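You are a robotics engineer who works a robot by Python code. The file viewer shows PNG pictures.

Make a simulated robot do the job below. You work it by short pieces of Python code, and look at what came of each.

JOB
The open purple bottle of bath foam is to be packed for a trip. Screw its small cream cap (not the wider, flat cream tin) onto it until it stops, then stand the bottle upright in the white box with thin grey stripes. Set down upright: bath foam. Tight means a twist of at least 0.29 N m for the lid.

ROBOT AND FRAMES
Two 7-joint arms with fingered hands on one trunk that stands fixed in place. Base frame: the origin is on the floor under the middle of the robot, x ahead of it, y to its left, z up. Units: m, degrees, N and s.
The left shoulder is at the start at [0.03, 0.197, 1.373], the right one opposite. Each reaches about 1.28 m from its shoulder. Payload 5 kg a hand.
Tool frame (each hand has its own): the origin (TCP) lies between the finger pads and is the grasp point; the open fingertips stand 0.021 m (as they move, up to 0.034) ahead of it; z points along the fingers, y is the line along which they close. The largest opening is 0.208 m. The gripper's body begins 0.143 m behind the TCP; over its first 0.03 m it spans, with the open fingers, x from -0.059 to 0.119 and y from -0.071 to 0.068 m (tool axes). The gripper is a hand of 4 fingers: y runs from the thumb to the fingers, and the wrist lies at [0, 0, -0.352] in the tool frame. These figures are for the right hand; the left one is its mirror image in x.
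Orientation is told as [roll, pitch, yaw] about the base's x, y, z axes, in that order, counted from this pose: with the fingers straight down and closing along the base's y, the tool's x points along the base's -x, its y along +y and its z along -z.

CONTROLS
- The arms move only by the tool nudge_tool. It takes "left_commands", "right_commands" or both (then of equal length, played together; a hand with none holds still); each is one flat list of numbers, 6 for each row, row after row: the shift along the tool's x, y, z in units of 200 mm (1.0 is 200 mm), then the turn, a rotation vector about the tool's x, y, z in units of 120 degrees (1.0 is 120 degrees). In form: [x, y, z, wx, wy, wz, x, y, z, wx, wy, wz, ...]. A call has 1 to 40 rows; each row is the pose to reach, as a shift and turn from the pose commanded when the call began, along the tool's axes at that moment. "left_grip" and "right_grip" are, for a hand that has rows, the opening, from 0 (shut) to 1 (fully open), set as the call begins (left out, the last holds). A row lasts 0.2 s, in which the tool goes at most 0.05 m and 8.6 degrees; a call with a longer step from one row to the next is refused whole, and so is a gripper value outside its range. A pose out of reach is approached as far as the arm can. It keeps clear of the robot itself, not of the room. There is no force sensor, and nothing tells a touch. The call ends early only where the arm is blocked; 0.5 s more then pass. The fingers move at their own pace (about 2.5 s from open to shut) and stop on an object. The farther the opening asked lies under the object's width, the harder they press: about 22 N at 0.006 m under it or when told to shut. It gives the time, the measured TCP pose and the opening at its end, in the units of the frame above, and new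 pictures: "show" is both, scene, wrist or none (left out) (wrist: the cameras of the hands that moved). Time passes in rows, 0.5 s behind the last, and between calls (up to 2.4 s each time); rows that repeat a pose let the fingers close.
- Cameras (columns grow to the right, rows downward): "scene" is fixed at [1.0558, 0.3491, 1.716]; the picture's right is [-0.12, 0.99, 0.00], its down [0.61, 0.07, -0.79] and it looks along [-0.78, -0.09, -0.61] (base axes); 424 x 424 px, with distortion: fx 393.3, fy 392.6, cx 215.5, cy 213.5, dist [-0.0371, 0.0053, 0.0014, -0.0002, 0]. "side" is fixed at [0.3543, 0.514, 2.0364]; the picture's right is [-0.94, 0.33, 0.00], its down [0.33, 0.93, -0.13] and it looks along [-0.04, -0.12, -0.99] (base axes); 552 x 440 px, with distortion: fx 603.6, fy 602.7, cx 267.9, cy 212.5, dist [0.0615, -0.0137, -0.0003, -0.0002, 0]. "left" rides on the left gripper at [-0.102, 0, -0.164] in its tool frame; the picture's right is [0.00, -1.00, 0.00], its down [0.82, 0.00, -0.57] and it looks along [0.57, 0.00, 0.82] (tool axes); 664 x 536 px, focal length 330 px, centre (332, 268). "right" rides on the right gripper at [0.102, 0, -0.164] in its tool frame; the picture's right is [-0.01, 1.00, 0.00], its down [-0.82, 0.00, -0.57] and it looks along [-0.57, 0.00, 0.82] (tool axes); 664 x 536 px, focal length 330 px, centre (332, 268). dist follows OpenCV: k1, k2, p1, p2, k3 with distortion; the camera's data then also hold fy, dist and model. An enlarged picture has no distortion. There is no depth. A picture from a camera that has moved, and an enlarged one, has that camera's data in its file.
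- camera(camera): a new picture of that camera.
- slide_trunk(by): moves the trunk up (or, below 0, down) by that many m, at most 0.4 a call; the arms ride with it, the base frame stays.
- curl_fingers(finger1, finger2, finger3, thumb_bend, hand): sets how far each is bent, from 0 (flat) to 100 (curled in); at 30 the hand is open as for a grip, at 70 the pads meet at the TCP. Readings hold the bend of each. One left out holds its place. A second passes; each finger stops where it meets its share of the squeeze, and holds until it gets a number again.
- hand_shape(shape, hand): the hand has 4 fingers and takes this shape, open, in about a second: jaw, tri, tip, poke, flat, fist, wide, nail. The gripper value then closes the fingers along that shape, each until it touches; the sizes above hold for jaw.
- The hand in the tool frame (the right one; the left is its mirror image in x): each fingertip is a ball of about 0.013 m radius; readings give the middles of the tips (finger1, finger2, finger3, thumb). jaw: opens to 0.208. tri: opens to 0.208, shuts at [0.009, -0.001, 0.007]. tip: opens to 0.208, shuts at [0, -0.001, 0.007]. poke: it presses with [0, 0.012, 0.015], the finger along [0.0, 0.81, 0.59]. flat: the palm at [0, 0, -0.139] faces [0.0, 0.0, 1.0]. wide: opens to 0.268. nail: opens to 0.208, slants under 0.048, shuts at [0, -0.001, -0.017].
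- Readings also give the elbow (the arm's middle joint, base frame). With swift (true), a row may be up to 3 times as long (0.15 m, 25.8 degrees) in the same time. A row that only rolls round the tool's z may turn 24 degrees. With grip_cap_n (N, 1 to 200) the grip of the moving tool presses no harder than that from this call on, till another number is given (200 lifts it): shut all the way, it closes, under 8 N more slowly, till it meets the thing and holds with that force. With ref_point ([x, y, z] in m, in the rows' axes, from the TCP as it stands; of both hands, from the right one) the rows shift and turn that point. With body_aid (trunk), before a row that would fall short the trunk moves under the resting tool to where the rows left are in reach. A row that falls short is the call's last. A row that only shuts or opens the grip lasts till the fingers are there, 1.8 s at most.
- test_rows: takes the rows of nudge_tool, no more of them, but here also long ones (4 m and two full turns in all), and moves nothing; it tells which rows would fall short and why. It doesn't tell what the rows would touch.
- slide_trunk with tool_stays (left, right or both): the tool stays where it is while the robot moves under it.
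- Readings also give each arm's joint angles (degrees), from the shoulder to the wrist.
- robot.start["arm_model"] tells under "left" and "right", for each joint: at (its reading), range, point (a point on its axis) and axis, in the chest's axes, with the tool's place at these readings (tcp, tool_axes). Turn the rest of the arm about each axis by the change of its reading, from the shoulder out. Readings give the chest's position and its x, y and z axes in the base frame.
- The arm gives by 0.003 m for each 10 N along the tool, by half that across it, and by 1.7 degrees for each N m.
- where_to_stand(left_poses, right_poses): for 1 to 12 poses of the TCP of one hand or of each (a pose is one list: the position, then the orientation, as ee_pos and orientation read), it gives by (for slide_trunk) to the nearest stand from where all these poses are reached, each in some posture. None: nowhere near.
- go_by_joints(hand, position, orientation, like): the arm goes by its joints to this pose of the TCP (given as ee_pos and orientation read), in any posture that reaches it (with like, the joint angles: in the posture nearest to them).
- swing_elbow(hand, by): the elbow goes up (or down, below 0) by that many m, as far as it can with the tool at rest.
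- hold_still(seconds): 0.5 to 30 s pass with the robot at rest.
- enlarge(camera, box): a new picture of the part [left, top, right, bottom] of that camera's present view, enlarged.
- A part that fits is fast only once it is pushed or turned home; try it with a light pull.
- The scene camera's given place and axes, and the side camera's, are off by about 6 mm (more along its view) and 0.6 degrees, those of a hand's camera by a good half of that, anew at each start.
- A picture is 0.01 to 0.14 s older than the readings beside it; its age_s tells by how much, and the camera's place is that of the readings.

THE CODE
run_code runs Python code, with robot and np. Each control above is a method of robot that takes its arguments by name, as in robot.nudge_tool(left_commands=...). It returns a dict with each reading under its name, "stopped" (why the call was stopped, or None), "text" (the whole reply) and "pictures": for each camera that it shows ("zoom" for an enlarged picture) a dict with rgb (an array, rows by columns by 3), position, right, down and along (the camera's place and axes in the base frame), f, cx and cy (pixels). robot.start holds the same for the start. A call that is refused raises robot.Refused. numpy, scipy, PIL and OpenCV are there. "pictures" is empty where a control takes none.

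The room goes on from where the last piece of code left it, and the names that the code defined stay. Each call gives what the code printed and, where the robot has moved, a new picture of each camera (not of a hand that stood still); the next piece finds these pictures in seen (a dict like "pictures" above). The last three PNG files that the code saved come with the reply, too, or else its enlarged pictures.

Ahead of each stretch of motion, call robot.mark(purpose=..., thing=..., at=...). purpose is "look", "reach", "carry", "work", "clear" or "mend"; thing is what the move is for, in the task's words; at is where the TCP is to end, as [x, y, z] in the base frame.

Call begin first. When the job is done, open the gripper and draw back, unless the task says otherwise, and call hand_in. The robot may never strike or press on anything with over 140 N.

Request:
begin()

```text
The code runs in /workdir/runs/start0.
time_s: 0.0
left_ee_pos: [0.3253, 0.4485, 1.287]
left_orientation: [0.0, 0.1, 0.0]
left_opening: 0.2078
left_shape: jaw
left_bend: [30.0, 30.0, 30.0, 30.0]
left_fingertips: [[-0.0371, 0.1167, 0.007], [0.0007, 0.1171, 0.008], [0.0368, 0.1168, 0.0083], [0.0003, -0.1198, 0.0056]]
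left_joint angles: [28.9, -17.4, 2.2, 129.9, -20.0, 59.7, 72.3]
left_elbow: [-0.0593, 0.3088, 1.8303]
right_ee_pos: [0.6506, 0.0619, 1.3193]
right_orientation: [0.1, 0.0, -0.1]
right_opening: 0.2077
right_shape: jaw
right_bend: [30.0, 30.0, 30.0, 30.0]
right_fingertips: [[0.0368, 0.1153, 0.0087], [0.0004, 0.1167, 0.0102], [-0.0368, 0.1162, 0.0088], [-0.0003, -0.1196, 0.0056]]
right_joint angles: [-23.6, 33.7, 8.4, 85.8, -22.7, 72.8, -49.9]
right_elbow: [0.3035, -0.2072, 1.7685]
trunk travel left (down, up): [-0.225, 0.265]
chest position: [0.0038, 0.0034, 1.3717]
chest axes: [[1.0, -0.0002, -0.0026], [0.0002, 1.0, -0.0015], [0.0026, 0.0015, 1.0]]
at 0 s; pictures: scene, right, left, side
```

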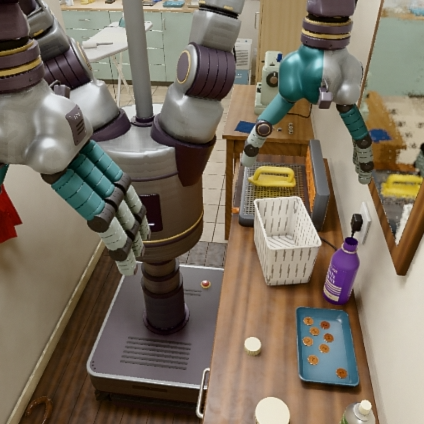

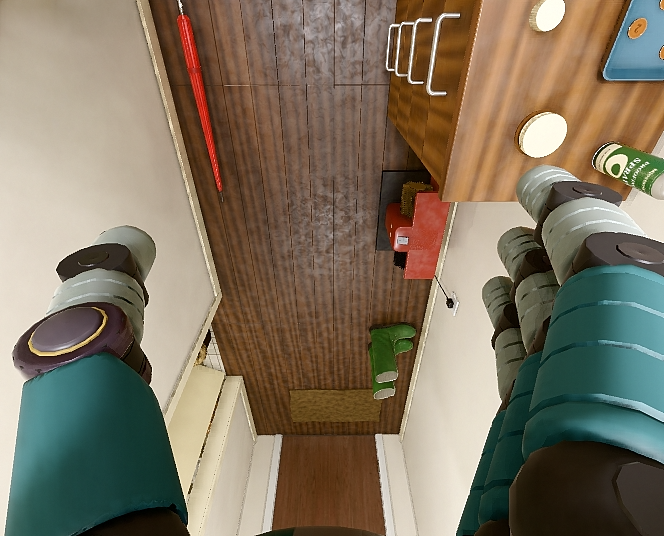

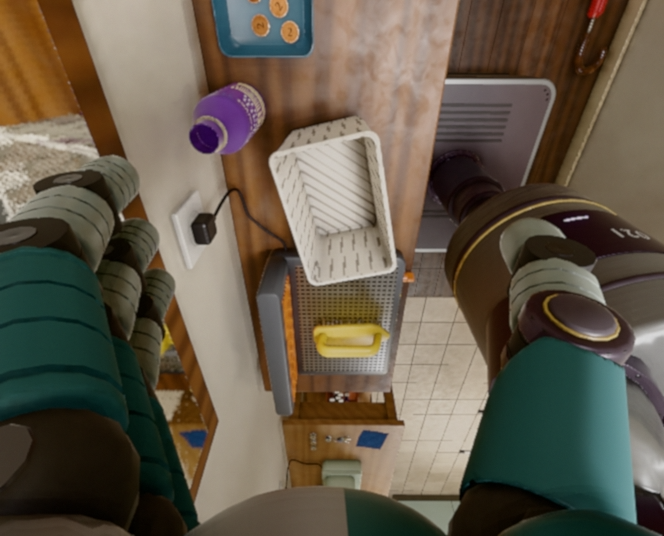

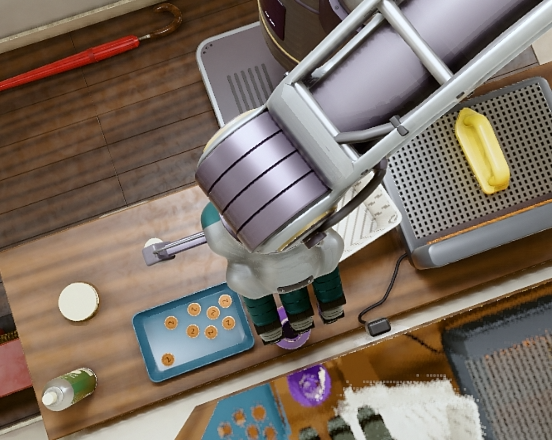

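```python
import numpy as np, json
from PIL import Image
s=robot.start
print(s.keys())
for k,p in s['pictures'].items():
    print(k,{a:(b if a!='rgb' else b.shape) for a,b in p.items()})
print(json.dumps(s['arm_model'],default=str))
z=robot.enlarge(camera='scene',box=[230,180,400,350]); Image.fromarray(z['pictures']['zoom']['rgb']).save('a.png')
print({a:(b if a!='rgb' else b.shape) for a,b in z['pictures']['zoom'].items()})
z=robot.enlarge(camera='scene',box=[220,300,344,424]); Image.fromarray(z['pictures']['zoom']['rgb']).save('b.png')
z=robot.enlarge(camera='left',box=[170,60,290,180]); Image.fromarray(z['pictures']['zoom']['rgb']).save('c.png')
```

```text
dict_keys(['stopped', 'text', 'time_s', 'left_ee_pos', 'left_orientation', 'left_opening', 'left_shape', 'left_bend', 'left_fingertips', 'left_joint angles', 'left_elbow', 'right_ee_pos', 'right_orientation', 'right_opening', 'right_shape', 'right_bend', 'right_fingertips', 'right_joint angles', 'right_elbow', 'trunk travel left (down, up)', 'chest position', 'chest axes', 'pictures', 'arm_model'])
scene {'position': array([1.0558, 0.3491, 1.716 ]), 'right': array([-0.1196,  0.9928,  0.    ]), 'down': array([ 0.6098,  0.0735, -0.7891]), 'along': array([-0.7835, -0.0944, -0.6142]), 'f': 393.3, 'cx': 215.5, 'cy': 213.5, 'fy': 392.6, 'dist': array([-0.0371,  0.0053,  0.0014, -0.0002,  0.    ]), 'model': 'radial', 'age_s': 0.031, 'rgb': (424, 424, 3)}
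right {'position': array([0.5468, 0.0629, 1.4855]), 'right': array([ 0.0056,  1.    , -0.0012]), 'down': array([ 0.8208, -0.0038,  0.5711]), 'along': array([ 0.5711, -0.0041, -0.8208]), 'f': 329.5, 'cx': 332.0, 'cy': 268.0, 'age_s': 0.041, 'rgb': (536, 664, 3)}
left {'position': array([0.4264, 0.4479, 1.4495]), 'right': array([ 3.4e-03, -1.0e+00,  7.0e-04]), 'down': array([-0.8199, -0.0023,  0.5726]), 'along': array([-0.5726, -0.0026, -0.8199]), 'f': 329.5, 'cx': 332.0, 'cy': 268.0, 'age_s': 0.036, 'rgb': (536, 664, 3)}
side {'position': array([0.3543, 0.514 , 2.0364]), 'right': array([-0.9423,  0.3348,  0.    ]), 'down': array([ 0.3319,  0.934 , -0.132 ]), 'along': array([-0.0442, -0.1244, -0.9913]), 'f': 603.6, 'cx': 267.9, 'cy': 212.5, 'fy': 602.7, 'dist': array([ 0.0615, -0.0137, -0.0003, -0.0002,  0.    ]), 'model': 'radial', 'age_s': 0.039, 'rgb': (440, 552, 3)}
{"left": {"at": [28.86, -17.38, 2.23, 129.9, -19.98, 59.65, 72.29], "range": [[-129.0, 129.0], [-84.0, 118.0], [-147.0, 147.0], [2.0, 147.0], [-164.0, 164.0], [-115.0, 115.0], [-172.0, 172.0]], "point": [[0.0269, 0.134, -0.1652], [0.0265, 0.1948, 0.0021], [-0.0115, 0.2221, 0.1378], [-0.0631, 0.3075, 0.4603], [0.0682, 0.3649, 0.4246], [0.3157, 0.444, 0.274], [0.316, 0.4441, 0.204]], "axis": [[-0.0024, 0.3415, 0.9399], [-0.4818, 0.8232, -0.3003], [0.2641, -0.1904, -0.9455], [-0.449, 0.8433, -0.2952], [-0.8242, -0.2634, 0.5013], [-0.3041, 0.9527, 0.0005], [-0.0042, -0.0019, 1.0]], "slides": [false, false, false, false, false, false, false], "tcp": [0.3172, 0.4447, -0.0781], "tool_axes": [[-1.0, 0.0002, -0.0042], [0.0002, 1.0, 0.0019], [0.0042, 0.0019, -1.0]]}, "right": {"at": [-23.55, 33.67, 8.38, 85.8, -22.74, 72.82, -49.94], "range": [[-129.0, 129.0], [-84.0, 118.0], [-147.0, 147.0], [2.0, 147.0], [-164.0, 164.0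], [-115.0, 115.0], [-172.0, 172.0]], "point": [[0.0269, -0.1377, -0.1656], [0.0265, -0.199, 0.0015], [0.0991, -0.2102, 0.1248], [0.2986, -0.2097, 0.3971], [0.4217, -0.128, 0.3942], [0.6417, 0.0569, 0.3071], [0.6419, 0.0572, 0.2371]], "axis": [[0.0024, 0.3443, -0.9389], [-0.4004, 0.8606, 0.3146], [0.5061, -0.0785, 0.8589], [-0.5075, 0.7781, 0.3702], [0.7326, 0.6158, -0.2901], [-0.6434, 0.7655, 0.0002], [0.0041, 0.0037, -1.0]], "slides": [false, false, false, false, false, false, false], "tcp": [0.6431, 0.0582, -0.0451], "tool_axes": [[-1.0, 0.0002, -0.0041], [0.0002, 1.0, 0.0037], [0.0041, 0.0037, -1.0]]}}
{'position': array([1.0558, 0.3491, 1.716 ]), 'right': array([-0.1196,  0.9928,  0.    ]), 'down': array([ 0.6098,  0.0735, -0.7891]), 'along': array([-0.7835, -0.0944, -0.6142]), 'f': 968.7, 'cx': -35.8, 'cy': 83.7, 'age_s': 0.031, 'rgb': (424, 424, 3)}
at 0 s; pictures: a.png, b.png, c.png
```

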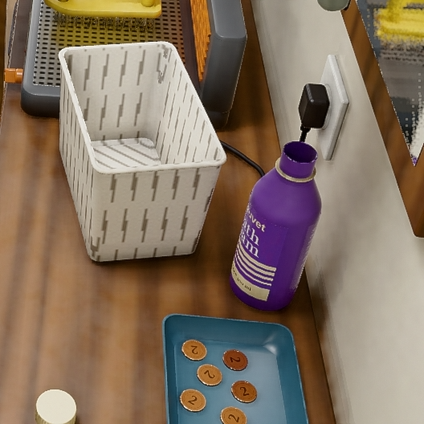

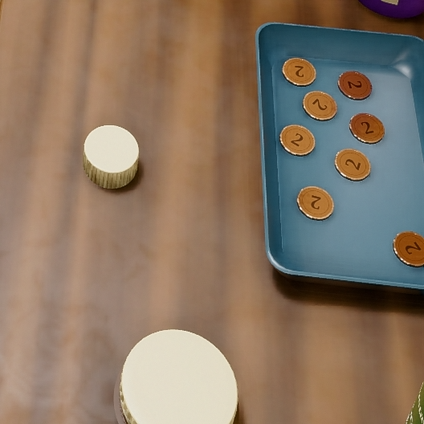

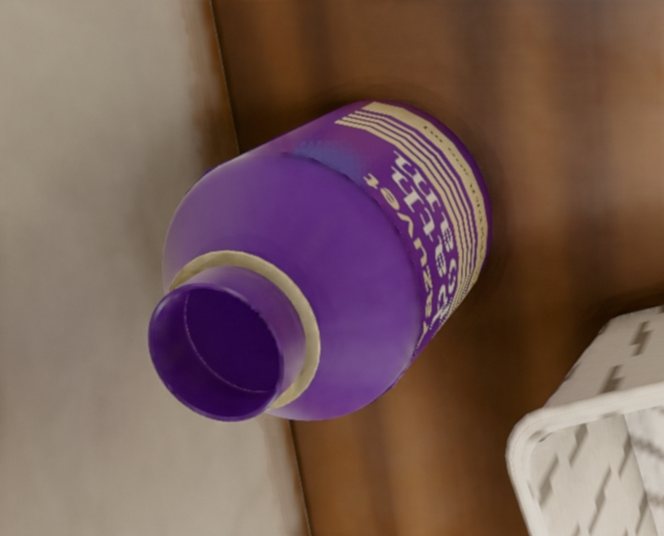

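```python
import cv2
from scipy.spatial.transform import Rotation as Rot
def ray(p,u,v):
    fx=p['f']; fy=p.get('fy',fx)
    if 'dist' in p:
        K=np.array([[fx,0,p['cx']],[0,fy,p['cy']],[0,0,1]])
        x,y=cv2.undistortPoints(np.array([[[u,v]]],float),K,np.array(p['dist'],float))[0,0]
    else:
        x,y=(u-p['cx'])/fx,(v-p['cy'])/fy
    d=x*np.array(p['right'])+y*np.array(p['down'])+np.array(p['along'])
    return np.array(p['position']),d/np.linalg.norm(d)
def tri(*rs):
    A=np.zeros((3,3));b=np.zeros(3)
    for o,d in rs:
        M=np.eye(3)-np.outer(d,d);A+=M;b+=M@o
    X=np.linalg.solve(A,b)
    return X,[round(float(np.linalg.norm(np.cross(X-o,d))),4) for o,d in rs]
def onz(p,u,v,z):
    o,d=ray(p,u,v);return o+d*(z-o[2])/d[2]
def proj(p,X):
    X=np.atleast_2d(X)-np.array(p['position'])
    x=X@np.array(p['right']);y=X@np.array(p['down']);z=X@np.array(p['along'])
    x=x/z;y=y/z
    if 'dist' in p:
        k1,k2,p1,p2,k3=p['dist'];r2=x*x+y*y;f=1+k1*r2+k2*r2**2+k3*r2**3
        x,y=x*f+2*p1*x*y+p2*(r2+2*x*x),y*f+p1*(r2+2*y*y)+2*p2*x*y
    return np.stack([p['f']*x+p['cx'],p.get('fy',p['f'])*y+p['cy']],-1)
def zoom(cam,box,name=None):
    z=robot.enlarge(camera=cam,box=box)['pictures']['zoom']
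    if name: Image.fromarray(z['rgb']).save(name)
    return z
np.set_printoptions(precision=4,suppress=True)
P0=robot.start['pictures']
Z={}
Z['r_cap']=zoom('right',[490,0,620,105],'a.png')
Z['s_bot']=zoom('scene',[305,228,385,308],'b.png')
Z['d_all']=zoom('side',[120,190,370,390],'c.png')
```

```text
at 0 s; pictures: a.png, b.png, c.png
```

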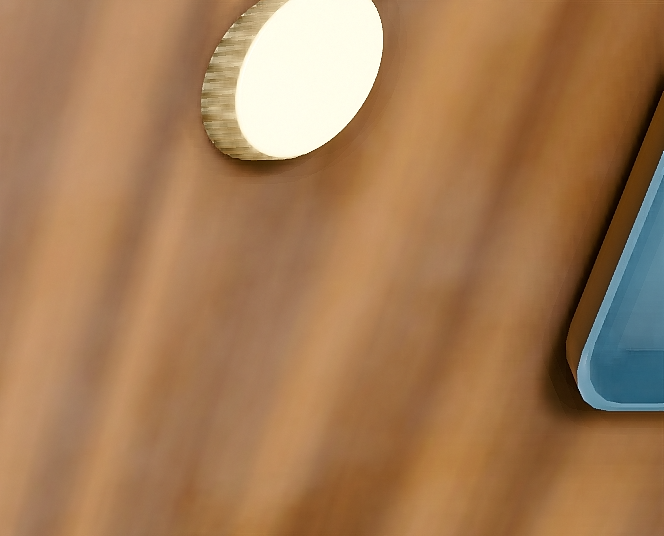

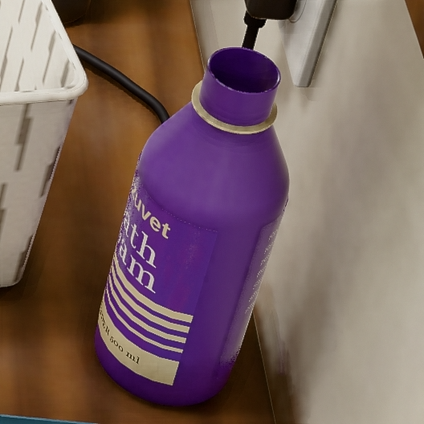

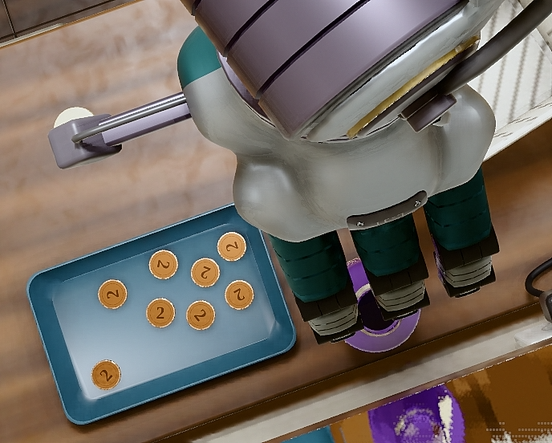

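```python
Z['l_bot']=zoom('left',[170,60,290,180])
Z['s_cap']=zoom('scene',[230,322,276,368],'a.png')
Z['l_box']=zoom('left',[240,100,440,300],'b.png')
Z['s_box']=zoom('scene',[235,185,345,295],'c.png')
print('mouth',tri(ray(Z['l_bot'],215,352),ray(Z['s_bot'],244,70)))
S,L,R,D=P0['scene'],P0['left'],P0['right'],P0['side']
print('tin',tri(ray(S,272.5,413),ray(R,543,134.5),ray(D,78.5,301)))
print('cap',tri(ray(S,252.6,344.6),ray(Z['r_cap'],309,68)))
print('coin lone',tri(ray(S,341.5,373.5),ray(D,167.5,359.5)))
print('coin ',tri(ray(S,308.5,321.5),ray(D,225,301.5)))
print('coin ',tri(ray(S,325.5,325),ray(D,228.5,323),ray(L,260,25)))
print('coin ',tri(ray(S,308.5,321.5),ray(D,225,301.5),ray(L,290,32)))
```

```text
mouth (array([0.3428, 0.579 , 1.1042]), [0.0029, 0.0029])
tin (array([0.6784, 0.4124, 0.9205]), [0.0069, 0.0063, 0.0045])
cap (array([0.5172, 0.3684, 0.9098]), [0.004, 0.004])
coin lone (array([0.566 , 0.5672, 0.9126]), [0.0018, 0.0018])
coin  (array([0.4342, 0.5038, 0.9128]), [0.0014, 0.0014])
coin  (array([0.4405, 0.5429, 0.9135]), [0.0028, 0.0017, 0.0013])
coin  (array([0.4335, 0.5036, 0.912 ]), [0.0017, 0.0013, 0.001])
at 0 s; pictures: a.png, b.png, c.png
```

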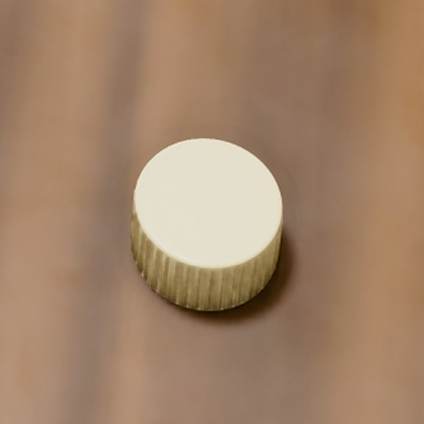

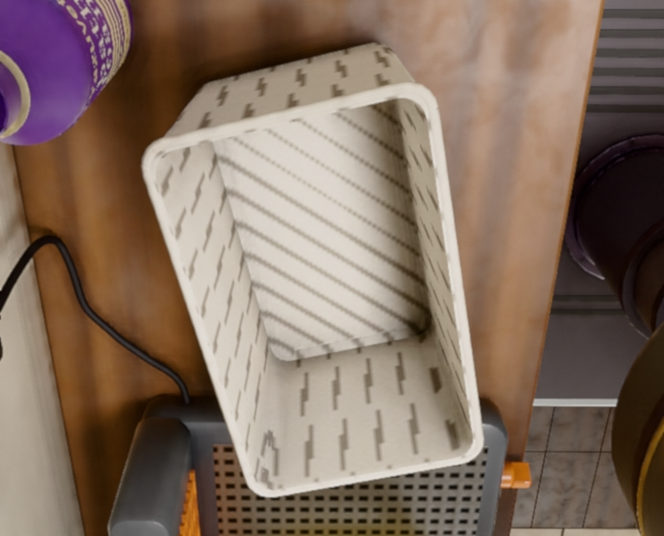

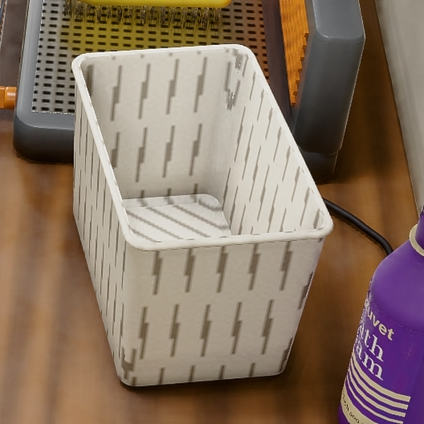

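```python
Z['s_tray']=zoom('scene',[285,300,375,390],'a.png')
Z['d_tray']=zoom('side',[125,275,265,387],'b.png')
Z['l_tray']=zoom('left',[205,0,325,97],'c.png')
```

```text
at 0 s; pictures: a.png, b.png, c.png
```

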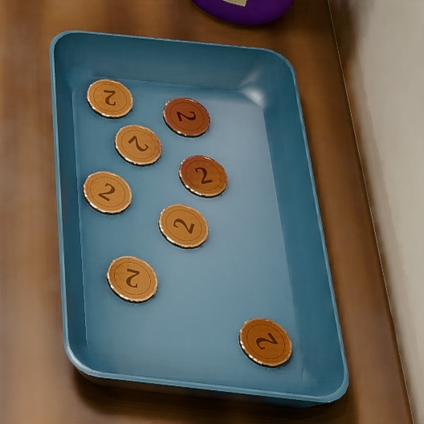

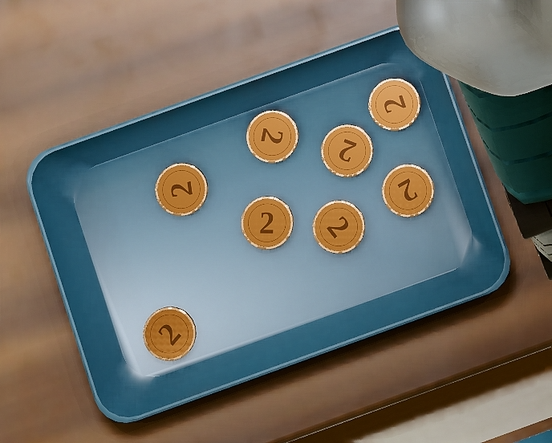

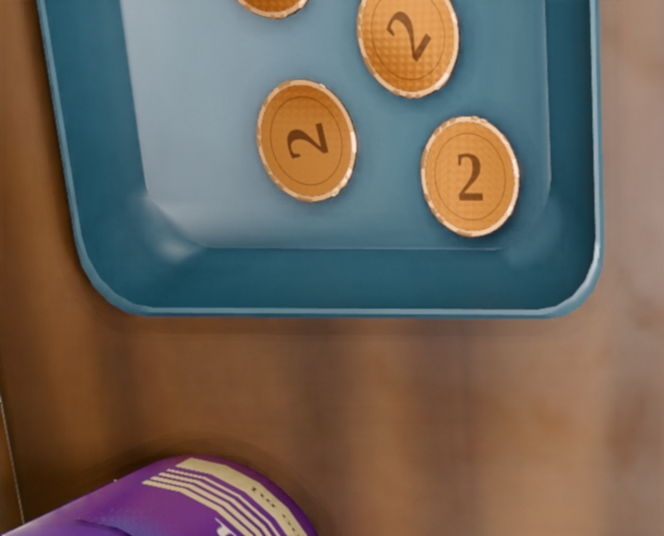

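```python
Z['r_all']=zoom('right',[420,0,664,210],'a.png')
Z['d_tin']=zoom('side',[0,225,200,440],'b.png')
Z['s_tin']=zoom('scene',[190,330,400,424],'c.png')
```

```text
at 0 s; pictures: a.png, b.png, c.png
```

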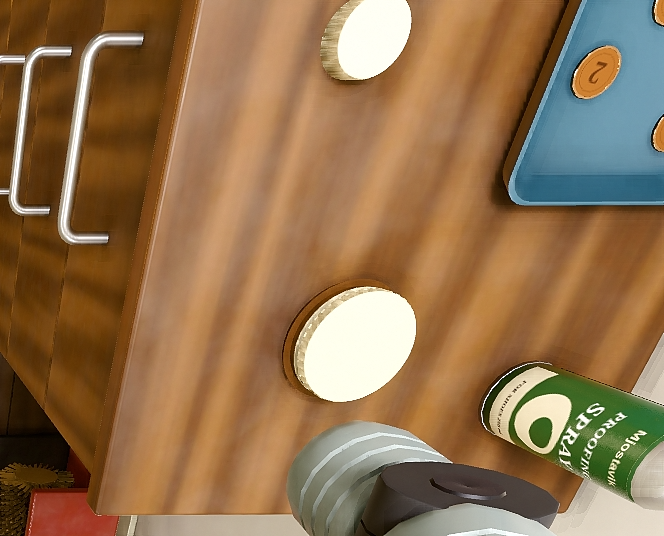

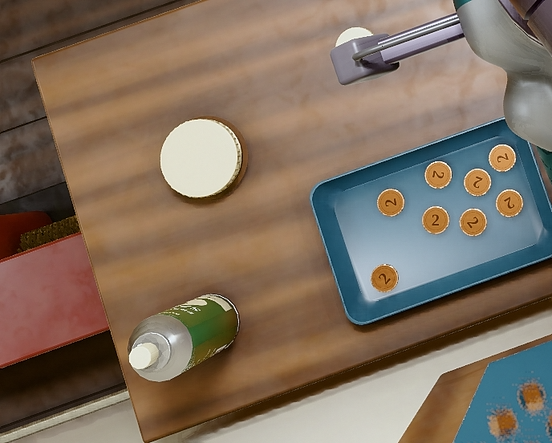

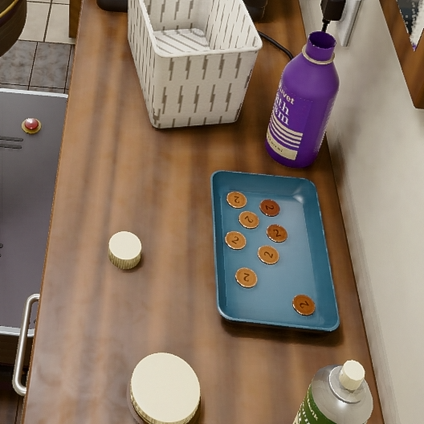

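```python
from scipy.optimize import least_squares
camof=lambda k:{'s':'scene','d':'side','l':'left','r':'right'}[k[0]]
obs={
'c1':[('s_tray',110,98),('d_tray',394,103),('l_tray',470,176)],
'c2':[('s_tray',186.5,116.5),('d_tray',408,190),('l_tray',306,140.5)],
'c3':[('s_tray',138,144.5),('d_tray',347,150.5),('l_tray',408,36)],
'c4':[('s_tray',203.5,175.5),('d_tray',339,226.5)],
'c5':[('s_tray',107.5,191.5),('d_tray',272,136.5)],
'c6':[('s_tray',183.5,226),('d_tray',267,222)],
'c7':[('s_tray',132,278),('d_tray',181.5,189),('r_all',596,72)],
'c8':[('s_tray',265,342),('d_tray',169.5,333)],
'tin':[('s_tin',165.5,387.5),('d_tin',198.5,158),('r_all',360,344.5)],
'cap':[('s_cap',208,203),('r_cap',309.5,70)],
'spray':[('s_tin',353,371),('d_tin',141,357)],
'mouth':[('l_bot',215,352),('s_bot',244,70)],
'bxA':[('s_box',131,244),('l_box',430,92)],
'bxB':[('s_box',329,230),('l_box',148,152)],
'bxC':[('s_box',247,47),('l_box',255,492)],
'bxD':[('s_box',76,57),('l_box',478,454)],
}
for k,v in obs.items():
    print(k,tri(*[ray(Z[c],u,w) for c,u,w in v]))
cams=['scene','side','left','right']
def corr(p,c):
    q=dict(p);A=np.stack([p['right'],p['down'],p['along']],1)
    A2=A@Rot.from_rotvec(np.radians(c[3:])).as_matrix()
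    q['position']=np.array(p['position'])+A@c[:3];q['right'],q['down'],q['along']=A2.T
    return q
names=list(obs)
X0=np.array([tri(*[ray(Z[c],u,w) for c,u,w in obs[k]])[0] for k in names])
sig={'scene':[.004,.004,.007,.4,.4,.4],'side':[.004,.004,.007,.4,.4,.4],'left':[.002,.002,.004,.25,.25,.25],'right':[.002,.002,.004,.25,.25,.25]}
def res(x):
    C={c:x[6*i:6*i+6] for i,c in enumerate(cams)};X=x[24:].reshape(-1,3);r=[]
    for c in cams:r+=list(C[c]/sig[c])
    for k,Xk in zip(names,X):
        for c,u,w in obs[k]:
            r+=list((proj(corr(Z[c],C[camof(c)]),Xk)[0]-[u,w])/(4 if k[:2]=='bx' else 1.5))
    r+=list((X[:8,2]-X[:8,2].mean())/0.0003)
    r+=list((X[-4:,2]-X[-4:,2].mean())/0.001)
    return np.array(r)
sol=least_squares(res,np.r_[np.zeros(24),X0.ravel()],x_scale='jac')
CC={c:sol.x[6*i:6*i+6] for i,c in enumerate(cams)}
print(CC,sol.cost)
for k,Xk in zip(names,sol.x[24:].reshape(-1,3)):print(k,Xk)
```

```text
c1 (array([0.4333, 0.5031, 0.9138]), [0.0021, 0.002, 0.0005])
c2 (array([0.4401, 0.5423, 0.9132]), [0.0022, 0.0014, 0.001])
c3 (array([0.4603, 0.516 , 0.9127]), [0.0019, 0.0017, 0.0013])
c4 (array([0.4761, 0.5477, 0.9137]), [0.0018, 0.0018])
c5 (array([0.492 , 0.4983, 0.9144]), [0.0017, 0.0017])
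c6 (array([0.5068, 0.5347, 0.9135]), [0.0019, 0.0019])
c7 (array([0.5372, 0.5056, 0.9029]), [0.0062, 0.0033, 0.0056])
c8 (array([0.5651, 0.5671, 0.9132]), [0.0017, 0.0017])
tin (array([0.68  , 0.4134, 0.9219]), [0.0055, 0.0047, 0.0053])
cap (array([0.5175, 0.368 , 0.9118]), [0.0044, 0.0044])
spray (array([0.7213, 0.5533, 1.0811]), [0.0016, 0.0016])
mouth (array([0.3428, 0.579 , 1.1042]), [0.0029, 0.0029])
bxA (array([0.3365, 0.3959, 1.0554]), [0.0007, 0.0007])
bxB (array([0.3125, 0.5196, 1.0597]), [0.0015, 0.0015])
bxC (array([0.1392, 0.4756, 1.0775]), [0.0006, 0.0006])
bxD (array([0.1552, 0.3547, 1.0672]), [0.0034, 0.0034])
{'scene': array([-0.0011,  0.0028,  0.003 , -0.528 , -0.0619,  0.1424]), 'side': array([ 0.0008,  0.0011,  0.004 , -0.1196,  0.234 ,  0.0303]), 'left': array([-0.0002,  0.0009,  0.0001, -0.1368,  0.0079,  0.0004]), 'right': array([-0.0002,  0.0008, -0.0003, -0.1059,  0.0536,  0.0213])} 3.4995201019509876
c1 [0.4308 0.5056 0.89  ]
c2 [0.4379 0.5458 0.89  ]
c3 [0.4584 0.5187 0.89  ]
c4 [0.4738 0.551  0.89  ]
c5 [0.4897 0.5008 0.89  ]
c6 [0.505  0.5377 0.89  ]
c7 [0.5379 0.5095 0.89  ]
c8 [0.5641 0.5706 0.89  ]
tin [0.682  0.4162 0.91  ]
cap [0.5211 0.3693 0.903 ]
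spray [0.7221 0.5561 1.0635]
mouth [0.3361 0.5841 1.0834]
bxA [0.3301 0.3941 1.0344]
bxB [0.303  0.523  1.0344]
bxC [0.1032 0.4795 1.0345]
bxD [0.1313 0.3502 1.0345]
at 0 s; pictures: none, as the robot has not moved
```

```python
Z['l_wall']=zoom('left',[130,120,320,280],'a.png')
Z['s_wall']=zoom('scene',[320,185,424,289],'b.png')
Z['d_wall']=zoom('side',[260,240,460,400],'c.png')
```

```text
at 0 s; pictures: a.png, b.png, c.png
```

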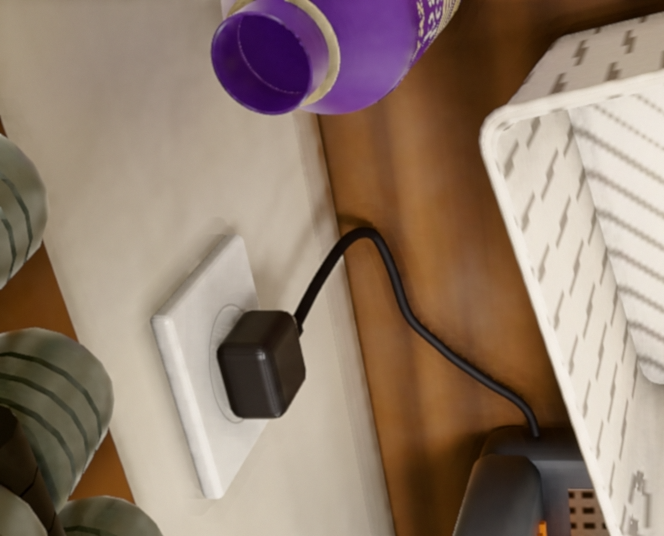

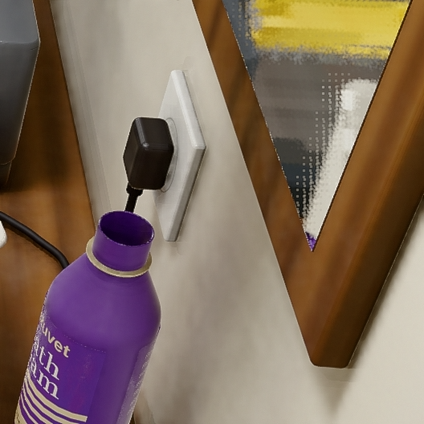

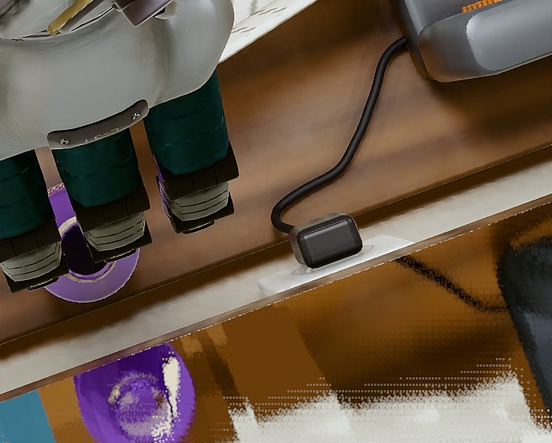

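```python
def cz(k): return corr(Z[k],CC[camof(k)])
def T(*a): return tri(*[ray(cz(c),u,v) for c,u,v in a])
print('plate top near, wall side',T(('l_wall',152,320),('s_wall',206,149)))
print('plate top far, wall side',T(('l_wall',205,497),('s_wall',183,70)))
print('plate bottom near, front',T(('l_wall',242,236),('s_wall',165,240),('d_wall',258,279)))
print('plate top near front',T(('l_wall',166,318),('s_wall',196,149)))
for u,v in [(318,115),(393,530)]: print('table back edge',onz(cz('l_wall'),u,v,0.886))
for u,v in [(0,343),(550,152)]: print('table back edge side',onz(cz('d_wall'),u,v,0.886))
for u,v in [(33,60),(143,441),(205,0)]: print('table corner side',onz(cz('d_tin'),u,v,0.886))
for u,v in [(99,514),(195,0)]: print('table corner right',onz(cz('r_all'),u,v,0.886))
for u,v in [(0,405),(550,203)]: print('mirror front edge',[onz(cz('d_wall'),u,v,z) for z in (1.1,1.15,1.2)])
print('mirror corner',[onz(cz('s_wall'),310,364,z) for z in (1.1,1.15,1.2)])
# bottle overlay
def circ(c,r,n=72):
    t=np.linspace(0,2*np.pi,n);return np.array(c)+r*np.stack([np.cos(t),np.sin(t),0*t],1)
def overlay(p,curves,name,scale=1):
    im=np.ascontiguousarray(p['rgb']).copy()
    if scale!=1: im=cv2.resize(im,None,fx=scale,fy=scale,interpolation=cv2.INTER_CUBIC)
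    for c in curves:
        uv=(proj(p,c)+.5)*scale-.5
        cv2.polylines(im,[np.round(uv*16).astype(np.int32)],False,(0,255,0),1,cv2.LINE_AA,4)
    Image.fromarray(im).save(name)
bx,by=0.3361,0.5841
cv=[circ([bx,by,1.0834],.0165),circ([bx,by,1.063],.0195),circ([bx,by,1.025],.033),circ([bx,by,.89],.033)]
overlay(cz('s_bot'),cv,'a.png',2);overlay(cz('l_bot'),cv,'b.png')
overlay(cz('s_cap'),[circ([.5211,.3693,.903],.019),circ([.5211,.3693,.884],.019)],'c.png')
```

```text
plate top near, wall side (array([0.2404, 0.6499, 1.0719]), [0.0002, 0.0002])
plate top far, wall side (array([0.1621, 0.648 , 1.0765]), [0.0004, 0.0004])
plate bottom near, front (array([0.242 , 0.6415, 0.9935]), [0.0002, 0.0003, 0.0003])
plate top near front (array([0.2416, 0.6437, 1.0725]), [0.0002, 0.0002])
table back edge [0.2629 0.6341 0.886 ]
table back edge [0.0025 0.6359 0.886 ]
table back edge side [0.4074 0.6357 0.886 ]
table back edge side [0.0136 0.6419 0.886 ]
table corner side [0.8055 0.2785 0.886 ]
table corner side [0.8087 0.6326 0.886 ]
table corner side [0.6413 0.2785 0.886 ]
table corner right [0.8095 0.2767 0.886 ]
table corner right [0.5044 0.2729 0.886 ]
mirror front edge [array([0.4083, 0.644 , 1.1   ]), array([0.4054, 0.6371, 1.15  ]), array([0.4025, 0.6301, 1.2   ])]
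mirror front edge [array([0.0875, 0.644 , 1.1   ]), array([0.1018, 0.637 , 1.15  ]), array([0.1161, 0.6301, 1.2   ])]
mirror corner [array([0.4511, 0.6573, 1.1   ]), array([0.5004, 0.632 , 1.15  ]), array([0.5498, 0.6067, 1.2   ])]
at 0 s; pictures: a.png, b.png, c.png
```

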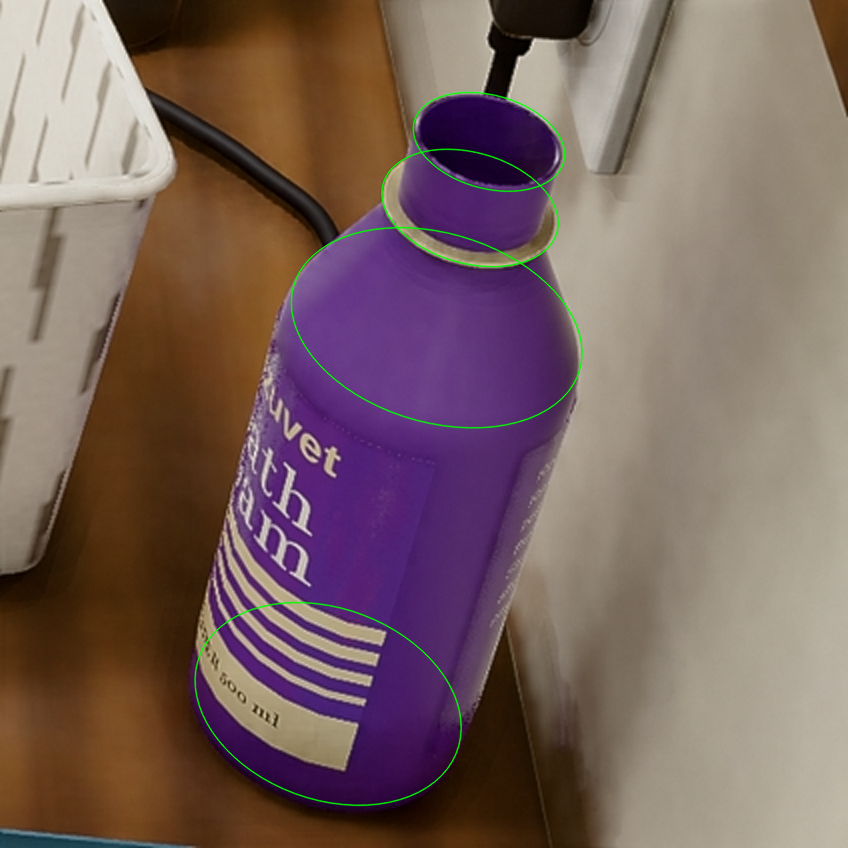

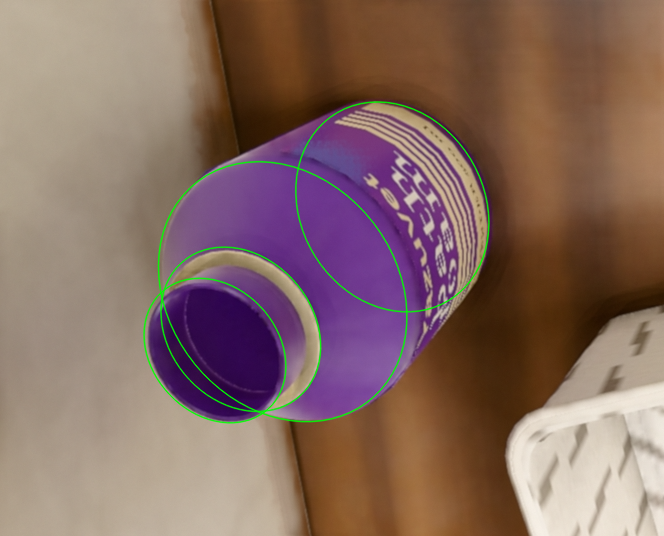

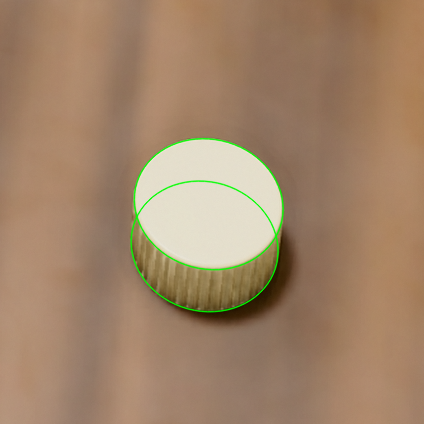

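```python
Z['s_lh']=zoom('scene',[230,40,400,210])
Z['s_rh']=zoom('scene',[0,100,190,290])
def pose(r,h):
    o=r[h+'_orientation'];Rm=Rot.from_euler('xyz',o,degrees=True).as_matrix()@np.diag([-1,1,-1])
    return np.array(r[h+'_ee_pos']),Rm
def ballcurve(p,c,r):
    d=np.array(c)-p['position'];d/=np.linalg.norm(d);a=np.cross(d,[0,0,1.]);a/=np.linalg.norm(a);b=np.cross(d,a)
    t=np.linspace(0,2*np.pi,40);return np.array(c)+r*(np.outer(np.cos(t),a)+np.outer(np.sin(t),b))
s=robot.start
for h,k,n in (('left','s_lh','a.png'),('right','s_rh','b.png')):
    p,Rm=pose(s,h);tips=[p+Rm@t for t in np.array(s[h+'_fingertips'])]
    overlay(cz(k),[ballcurve(cz(k),t,.013) for t in tips],n,2)
# box
for k,pts,z in (('l_box',[(168,137),(205,84),(375,43),(412,80)],0.886),('s_box',[(122,380),(135,386),(275,375),(286,366),(73,215)],0.886)):
    for u,v in pts: print(k,u,v,onz(cz(k),u,v,z))
for u,v in [(143,165),(147,148),(160,138),(415,83),(436,100),(483,440),(470,460),(265,497),(248,485)]: print('rim',onz(cz('l_box'),u,v,1.0344))
for u,v in [(213,142),(272,352),(285,361),(420,335),(430,325)]: print('floor',onz(cz('l_box'),u,v,0.889))
```

```text
l_box 168 137 [0.2685 0.5361 0.886 ]
l_box 205 84 [0.2999 0.5109 0.886 ]
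l_box 375 43 [0.3231 0.4092 0.886 ]
l_box 412 80 [0.3026 0.386  0.886 ]
s_box 122 380 [0.3155 0.3997 0.886 ]
s_box 135 386 [0.3201 0.4091 0.886 ]
s_box 275 375 [0.2979 0.5092 0.886 ]
s_box 286 366 [0.2882 0.5176 0.886 ]
s_box 73 215 [0.1438 0.3573 0.886 ]
rim [0.297  0.5258 1.0344]
rim [0.3048 0.5231 1.0344]
rim [0.3094 0.5167 1.0344]
rim [0.3337 0.4009 1.0344]
rim [0.3265 0.3909 1.0344]
rim [0.1413 0.3484 1.0344]
rim [0.1272 0.3543 1.0344]
rim [0.0997 0.4738 1.0344]
rim [0.1086 0.4836 1.0344]
floor [0.2664 0.5078 0.889 ]
floor [0.1181 0.4743 0.889 ]
floor [0.1108 0.465  0.889 ]
floor [0.1321 0.3688 0.889 ]
floor [0.1401 0.3623 0.889 ]
at 0 s; pictures: a.png, b.png
```

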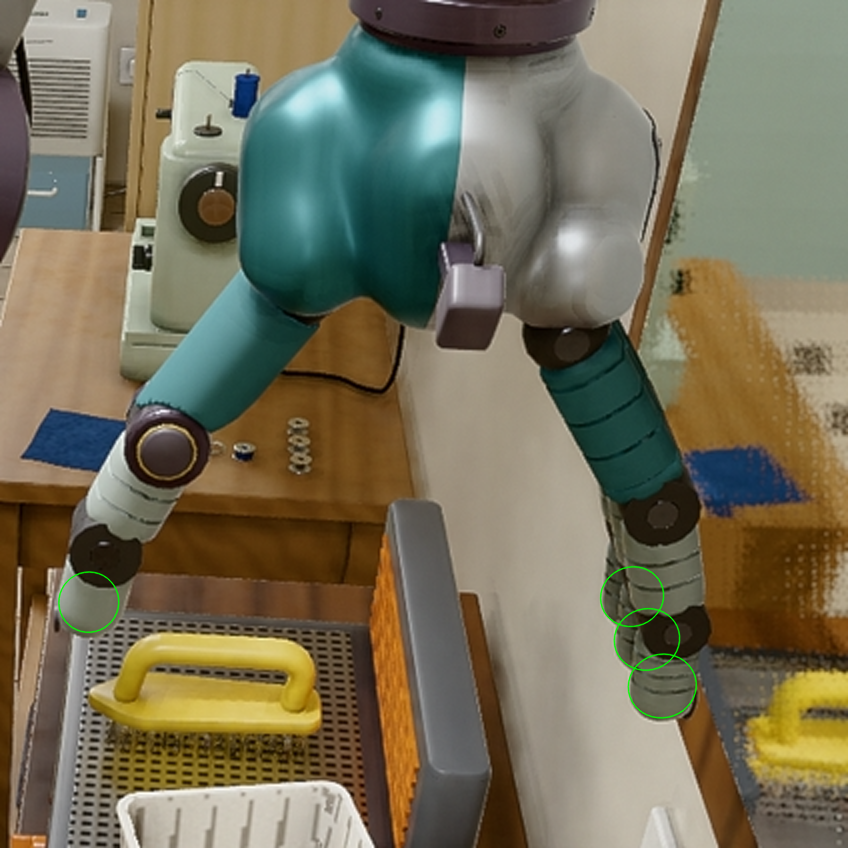

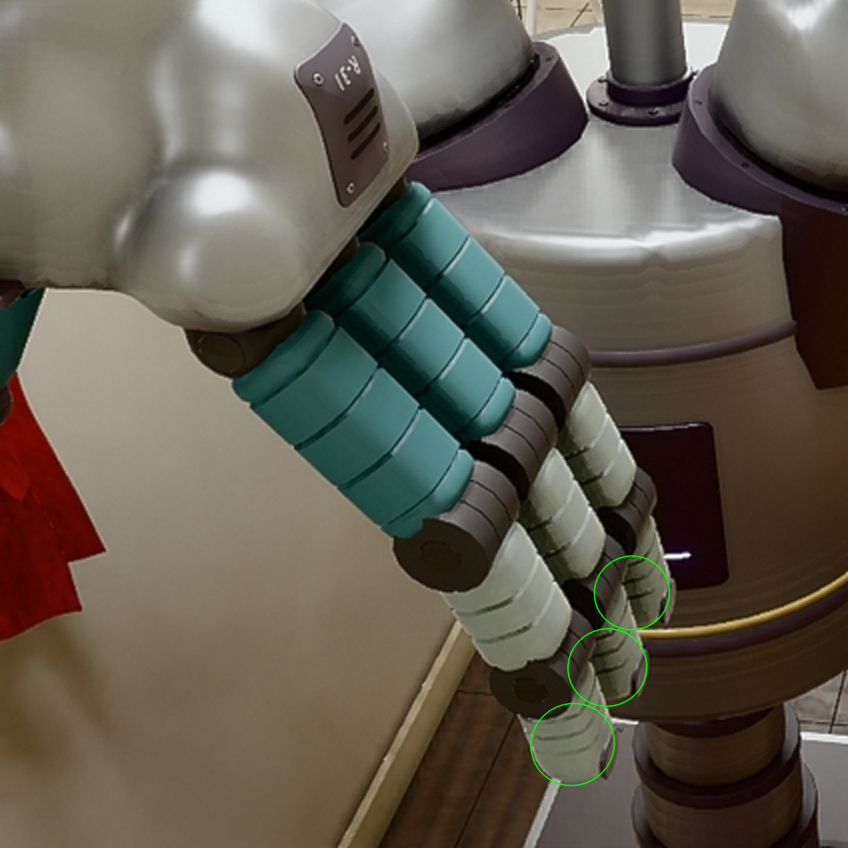

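```python
p,Rm=pose(s,'left')
def toplane(cam,u,v,xt,p,Rm):
    o,d=ray(cam,u,v);o=Rm.T@(o-p);d=Rm.T@d;return o+d*(xt-o[0])/d[0]
c=cz('s_lh')
for n,u,v,xt in [('tPIP',166,452,-.017),('tDIP',104,555,-.015),('ttip',88,602,0),('tPIPedge',124,452,-.017),('tDIPedge',68,555,-.015),('fMCP',567,345,-.053),('fPIP',661,514,-.053),('fDIP',679,636,-.051),('ftip',662,686,-.037),('fPIPedge',700,514,-.053),('fDIPedge',711,634,-.051),('cam',468,315,-.112),('tprox a',243,272,0),('tprox b',315,325,0),('body',240,220,0),('body2',655,150,0)]:
    print(n,toplane(c,(u-.5)/2,(v-.5)/2,xt,p,Rm))
```

```text
tPIP [-0.017  -0.0917 -0.0757]
tDIP [-0.015  -0.1139 -0.0264]
ttip [ 0.     -0.1199  0.0055]
tPIPedge [-0.017  -0.1084 -0.0747]
tDIPedge [-0.015  -0.129  -0.0254]
fMCP [-0.053  0.047 -0.143]
fPIP [-0.053   0.0943 -0.0784]
fDIP [-0.051   0.1137 -0.025 ]
ftip [-0.037   0.1169  0.0072]
fPIPedge [-0.053   0.1083 -0.0793]
fDIPedge [-0.051   0.1254 -0.0268]
cam [-0.112   0.0009 -0.1763]
tprox a [ 0.     -0.0676 -0.1441]
tprox b [ 0.     -0.0379 -0.1243]
body [ 0.     -0.0707 -0.1641]
body2 [ 0.      0.0747 -0.1955]
at 0 s; pictures: none, as the robot has not moved
```

```python
D0=np.diag([-1.,1,-1])
def R2e(Rm):
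    import warnings
    with warnings.catch_warnings():
        warnings.simplefilter('ignore');return Rot.from_matrix(Rm@D0).as_euler('xyz',degrees=True)
def Rdown(yaw): return Rot.from_euler('z',yaw,degrees=True).as_matrix()@D0
def Rside(psi,pitch=6):
    c,s_=np.cos(np.radians(psi)),np.sin(np.radians(psi));y=np.array([c,s_,0]);h=np.array([-s_,c,0])
    z=h*np.cos(np.radians(pitch))-np.array([0,0,1])*np.sin(np.radians(pitch));return np.stack([np.cross(y,z),y,z],1)
def P6(p,Rm): return [float(a) for a in p]+[float(a) for a in R2e(Rm)]
AM=robot.start['arm_model']
def fk(h,q,chest):
    m=AM[h];Rm=np.eye(3);t=np.zeros(3);pts=[]
    for i in range(7):
        a=np.array(m['axis'][i]);a/=np.linalg.norm(a);pt=np.array(m['point'][i]);pts.append(Rm@pt+t+chest)
        Ri=Rot.from_rotvec(a*np.radians(q[i]-m['at'][i])).as_matrix();t=t+Rm@(pt-Ri@pt);Rm=Rm@Ri
    return Rm@np.array(m['tcp'])+t+chest,Rm@np.array(m['tool_axes']).T,np.array(pts)
def ik(h,p,Rm,q0,chest):
    rg=np.array(AM[h]['range'])
    def f(q):
        a,b,_=fk(h,q,chest);return np.r_[(a-p)*1000,Rot.from_matrix(b@Rm.T).as_rotvec()*300,(q-q0)*0.01]
    r=least_squares(f,np.clip(q0,rg[:,0]+.1,rg[:,1]-.1),bounds=(rg[:,0],rg[:,1]));return r.x,np.linalg.norm(r.fun[:6]),fk(h,r.x,chest)[2]
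ch=np.array(s['chest position'])
B=np.array([0.3361,0.5841,0.975])
for psi in (50,55,60):
    Rg=Rside(psi);g=B-Rg[:,2]*0.015
    print(psi,robot.where_to_stand(right_poses=[P6(g,Rg),P6(g-Rg[:,2]*0.07,Rg)])['text'])
    for dz in (0,-.1,-.15,-.2):
        for back in (0,.07):
            q,e,pts=ik('right',g-Rg[:,2]*back,Rg,np.array(s['right_joint angles']),ch+[0,0,dz]);print('  ',dz,back,q.round(0),round(e,1),pts[3],pts[5])
for dz in (0,-.15):
  for p_,yaw in (([.521,.369,.91],0),([.40,.42,1.25],0),([.43,.39,1.09],80),([.217,.437,1.26],0),([.217,.437,1.09],0)):
    q,e,pts=ik('left',np.array(p_),Rdown(yaw),np.array(s['left_joint angles']),ch+[0,0,dz]);print(dz,p_,q.round(0),round(e,1),pts[3])
# tray rim height
print(T(('s_tray',340,398),('d_tray',108,419)),T(('s_tray',72,366),('d_tray',33,162),('r_all',511,200)),T(('s_tray',54,38),('l_tray',590,303)))
```

```text
50 by: -0.2
   0 0 [-18. 109.  35.  47.  22.  71. -34.] 0.0 [0.4434 0.0162 1.2503] [0.6159 0.3494 1.0133]
   0 0.07 [-15. 108.  33.  44.  21.  77. -33.] 0.0 [ 0.4554 -0.0074  1.2526] [0.6692 0.3046 1.0207]
   -0.1 0 [-17.  98.  35.  60.  26.  67. -32.] 0.0 [ 0.4703 -0.0072  1.2337] [0.6159 0.3494 1.0133]
   -0.1 0.07 [-14.  96.  33.  57.  26.  73. -31.] 0.0 [ 0.481  -0.0334  1.2379] [0.6692 0.3046 1.0207]
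   -0.15 0 [-18.  93.  35.  64.  28.  66. -31.] 0.0 [ 0.4757 -0.0158  1.2227] [0.6159 0.3494 1.0133]
   -0.15 0.07 [-15.  92.  33.  61.  28.  72. -30.] 0.0 [ 0.4855 -0.0426  1.227 ] [0.6692 0.3046 1.0206]
   -0.2 0 [-18.  89.  35.  67.  30.  65. -29.] 0.0 [ 0.477  -0.0232  1.2102] [0.6159 0.3494 1.0133]
   -0.2 0.07 [-15.  87.  33.  64.  29.  71. -28.] 0.0 [ 0.4862 -0.0502  1.2142] [0.6692 0.3046 1.0206]
55 by: -0.2
   0 0 [-23. 114.  36.  33.  20.  82. -31.] 0.0 [0.4124 0.0562 1.2273] [0.6353 0.3746 1.0133]
   0 0.07 [-22. 115.  37.  23.  17.  91. -28.] 0.0 [0.4091 0.0523 1.213 ] [0.6923 0.3347 1.0207]
   -0.1 0 [-21. 101.  35.  50.  24.  76. -29.] 0.0 [0.4531 0.0252 1.2173] [0.6353 0.3747 1.0133]
   -0.1 0.07 [-19. 101.  34.  44.  23.  83. -28.] 0.0 [0.4609 0.0083 1.2124] [0.6923 0.3347 1.0207]
   -0.15 0 [-21.  96.  35.  55.  26.  74. -28.] 0.0 [0.4615 0.0152 1.207 ] [0.6353 0.3747 1.0133]
   -0.15 0.07 [-19.  96.  34.  49.  25.  81. -26.] 0.0 [ 0.4699 -0.0032  1.2029] [0.6923 0.3347 1.0207]
   -0.2 0 [-21.  92.  35.  58.  28.  73. -26.] 0.0 [0.4652 0.007  1.1944] [0.6353 0.3747 1.0133]
   -0.2 0.07 [-19.  91.  34.  53.  27.  80. -25.] 0.0 [ 0.4738 -0.0122  1.1903] [0.6923 0.3347 1.0206]
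60 by: None
   0 0 [-35. 118.   1.  16.  58.  97. -32.] 7.4 [0.3604 0.111  1.2068] [0.646  0.3935 1.0184]
   0 0.07 [-30. 118.   5.  11.  52. 101. -30.] 18.5 [0.3773 0.0864 1.1979] [0.6956 0.3473 1.032 ]
   -0.1 0 [-25. 106.  36.  37.  21.  86. -26.] 0.0 [0.4261 0.0638 1.1912] [0.6524 0.4015 1.0133]
   -0.1 0.07 [-25. 110.  38.  22.  19.  97. -23.] 0.0 [0.4146 0.0712 1.1645] [0.7127 0.3667 1.0207]
   -0.15 0 [-25. 101.  36.  43.  23.  84. -25.] 0.0 [0.4407 0.0507 1.1836] [0.6524 0.4015 1.0133]
   -0.15 0.07 [-24. 103.  36.  33.  21.  93. -22.] 0.0 [0.4404 0.0476 1.1651] [0.7127 0.3667 1.0207]
   -0.2 0 [-25.  96.  35.  47.  25.  82. -23.] 0.0 [0.4483 0.0409 1.172 ] [0.6524 0.4015 1.0133]
   -0.2 0.07 [-23.  97.  36.  38.  24.  91. -21.] 0.0 [0.4515 0.0344 1.1558] [0.7127 0.3667 1.0207]
0 [0.521, 0.369, 0.91] [  7.  40. -18. 121. -27.  16.  95.] 0.0 [0.3638 0.3642 1.677 ]
0 [0.4, 0.42, 1.25] [ 26.  -6.   7. 127. -22.  54.  83.] 0.0 [0.0237 0.3545 1.8279]
0 [0.43, 0.39, 1.09] [  5.  12. -18. 133. -29.  32. 172.] 0.0 [0.1655 0.3783 1.798 ]
0 [0.217, 0.437, 1.26] [ 31. -28.  -5. 142. -22.  57.  66.] 0.0 [-0.1335  0.2624  1.8207]
0 [0.217, 0.437, 1.09] [ 55.  -5.   8. 147. -27.  29.  65.] 23.1 [0.0357 0.3615 1.8254]
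-0.15 [0.521, 0.369, 0.91] [ 15.  22.  -3. 122. -33.  34. 101.] 0.0 [0.2421 0.3978 1.6059]
-0.15 [0.4, 0.42, 1.25] [ 25. -13.  10. 114. -18.  74.  80.] 0.0 [-0.0266  0.3284  1.6826]
-0.15 [0.43, 0.39, 1.09] [ 26.  -2.  11. 126. -24.  53. 169.] 0.0 [0.0526 0.3643 1.6739]
-0.15 [0.217, 0.437, 1.26] [ 28. -34.   1. 126. -18.  79.  65.] 0.0 [-0.1774  0.2384  1.655 ]
-0.15 [0.217, 0.437, 1.09] [ 31. -26.  -5. 143. -23.  53.  66.] 0.0 [-0.122   0.2689  1.6738]
(array([0.5991, 0.5964, 0.9086]), [0.0004, 0.0004]) (array([0.598 , 0.4753, 0.9096]), [0.0006, 0.0024, 0.0023]) (array([0.4048, 0.4755, 0.9039]), [0.0003, 0.0003])
at 0 s; pictures: scene, side
```

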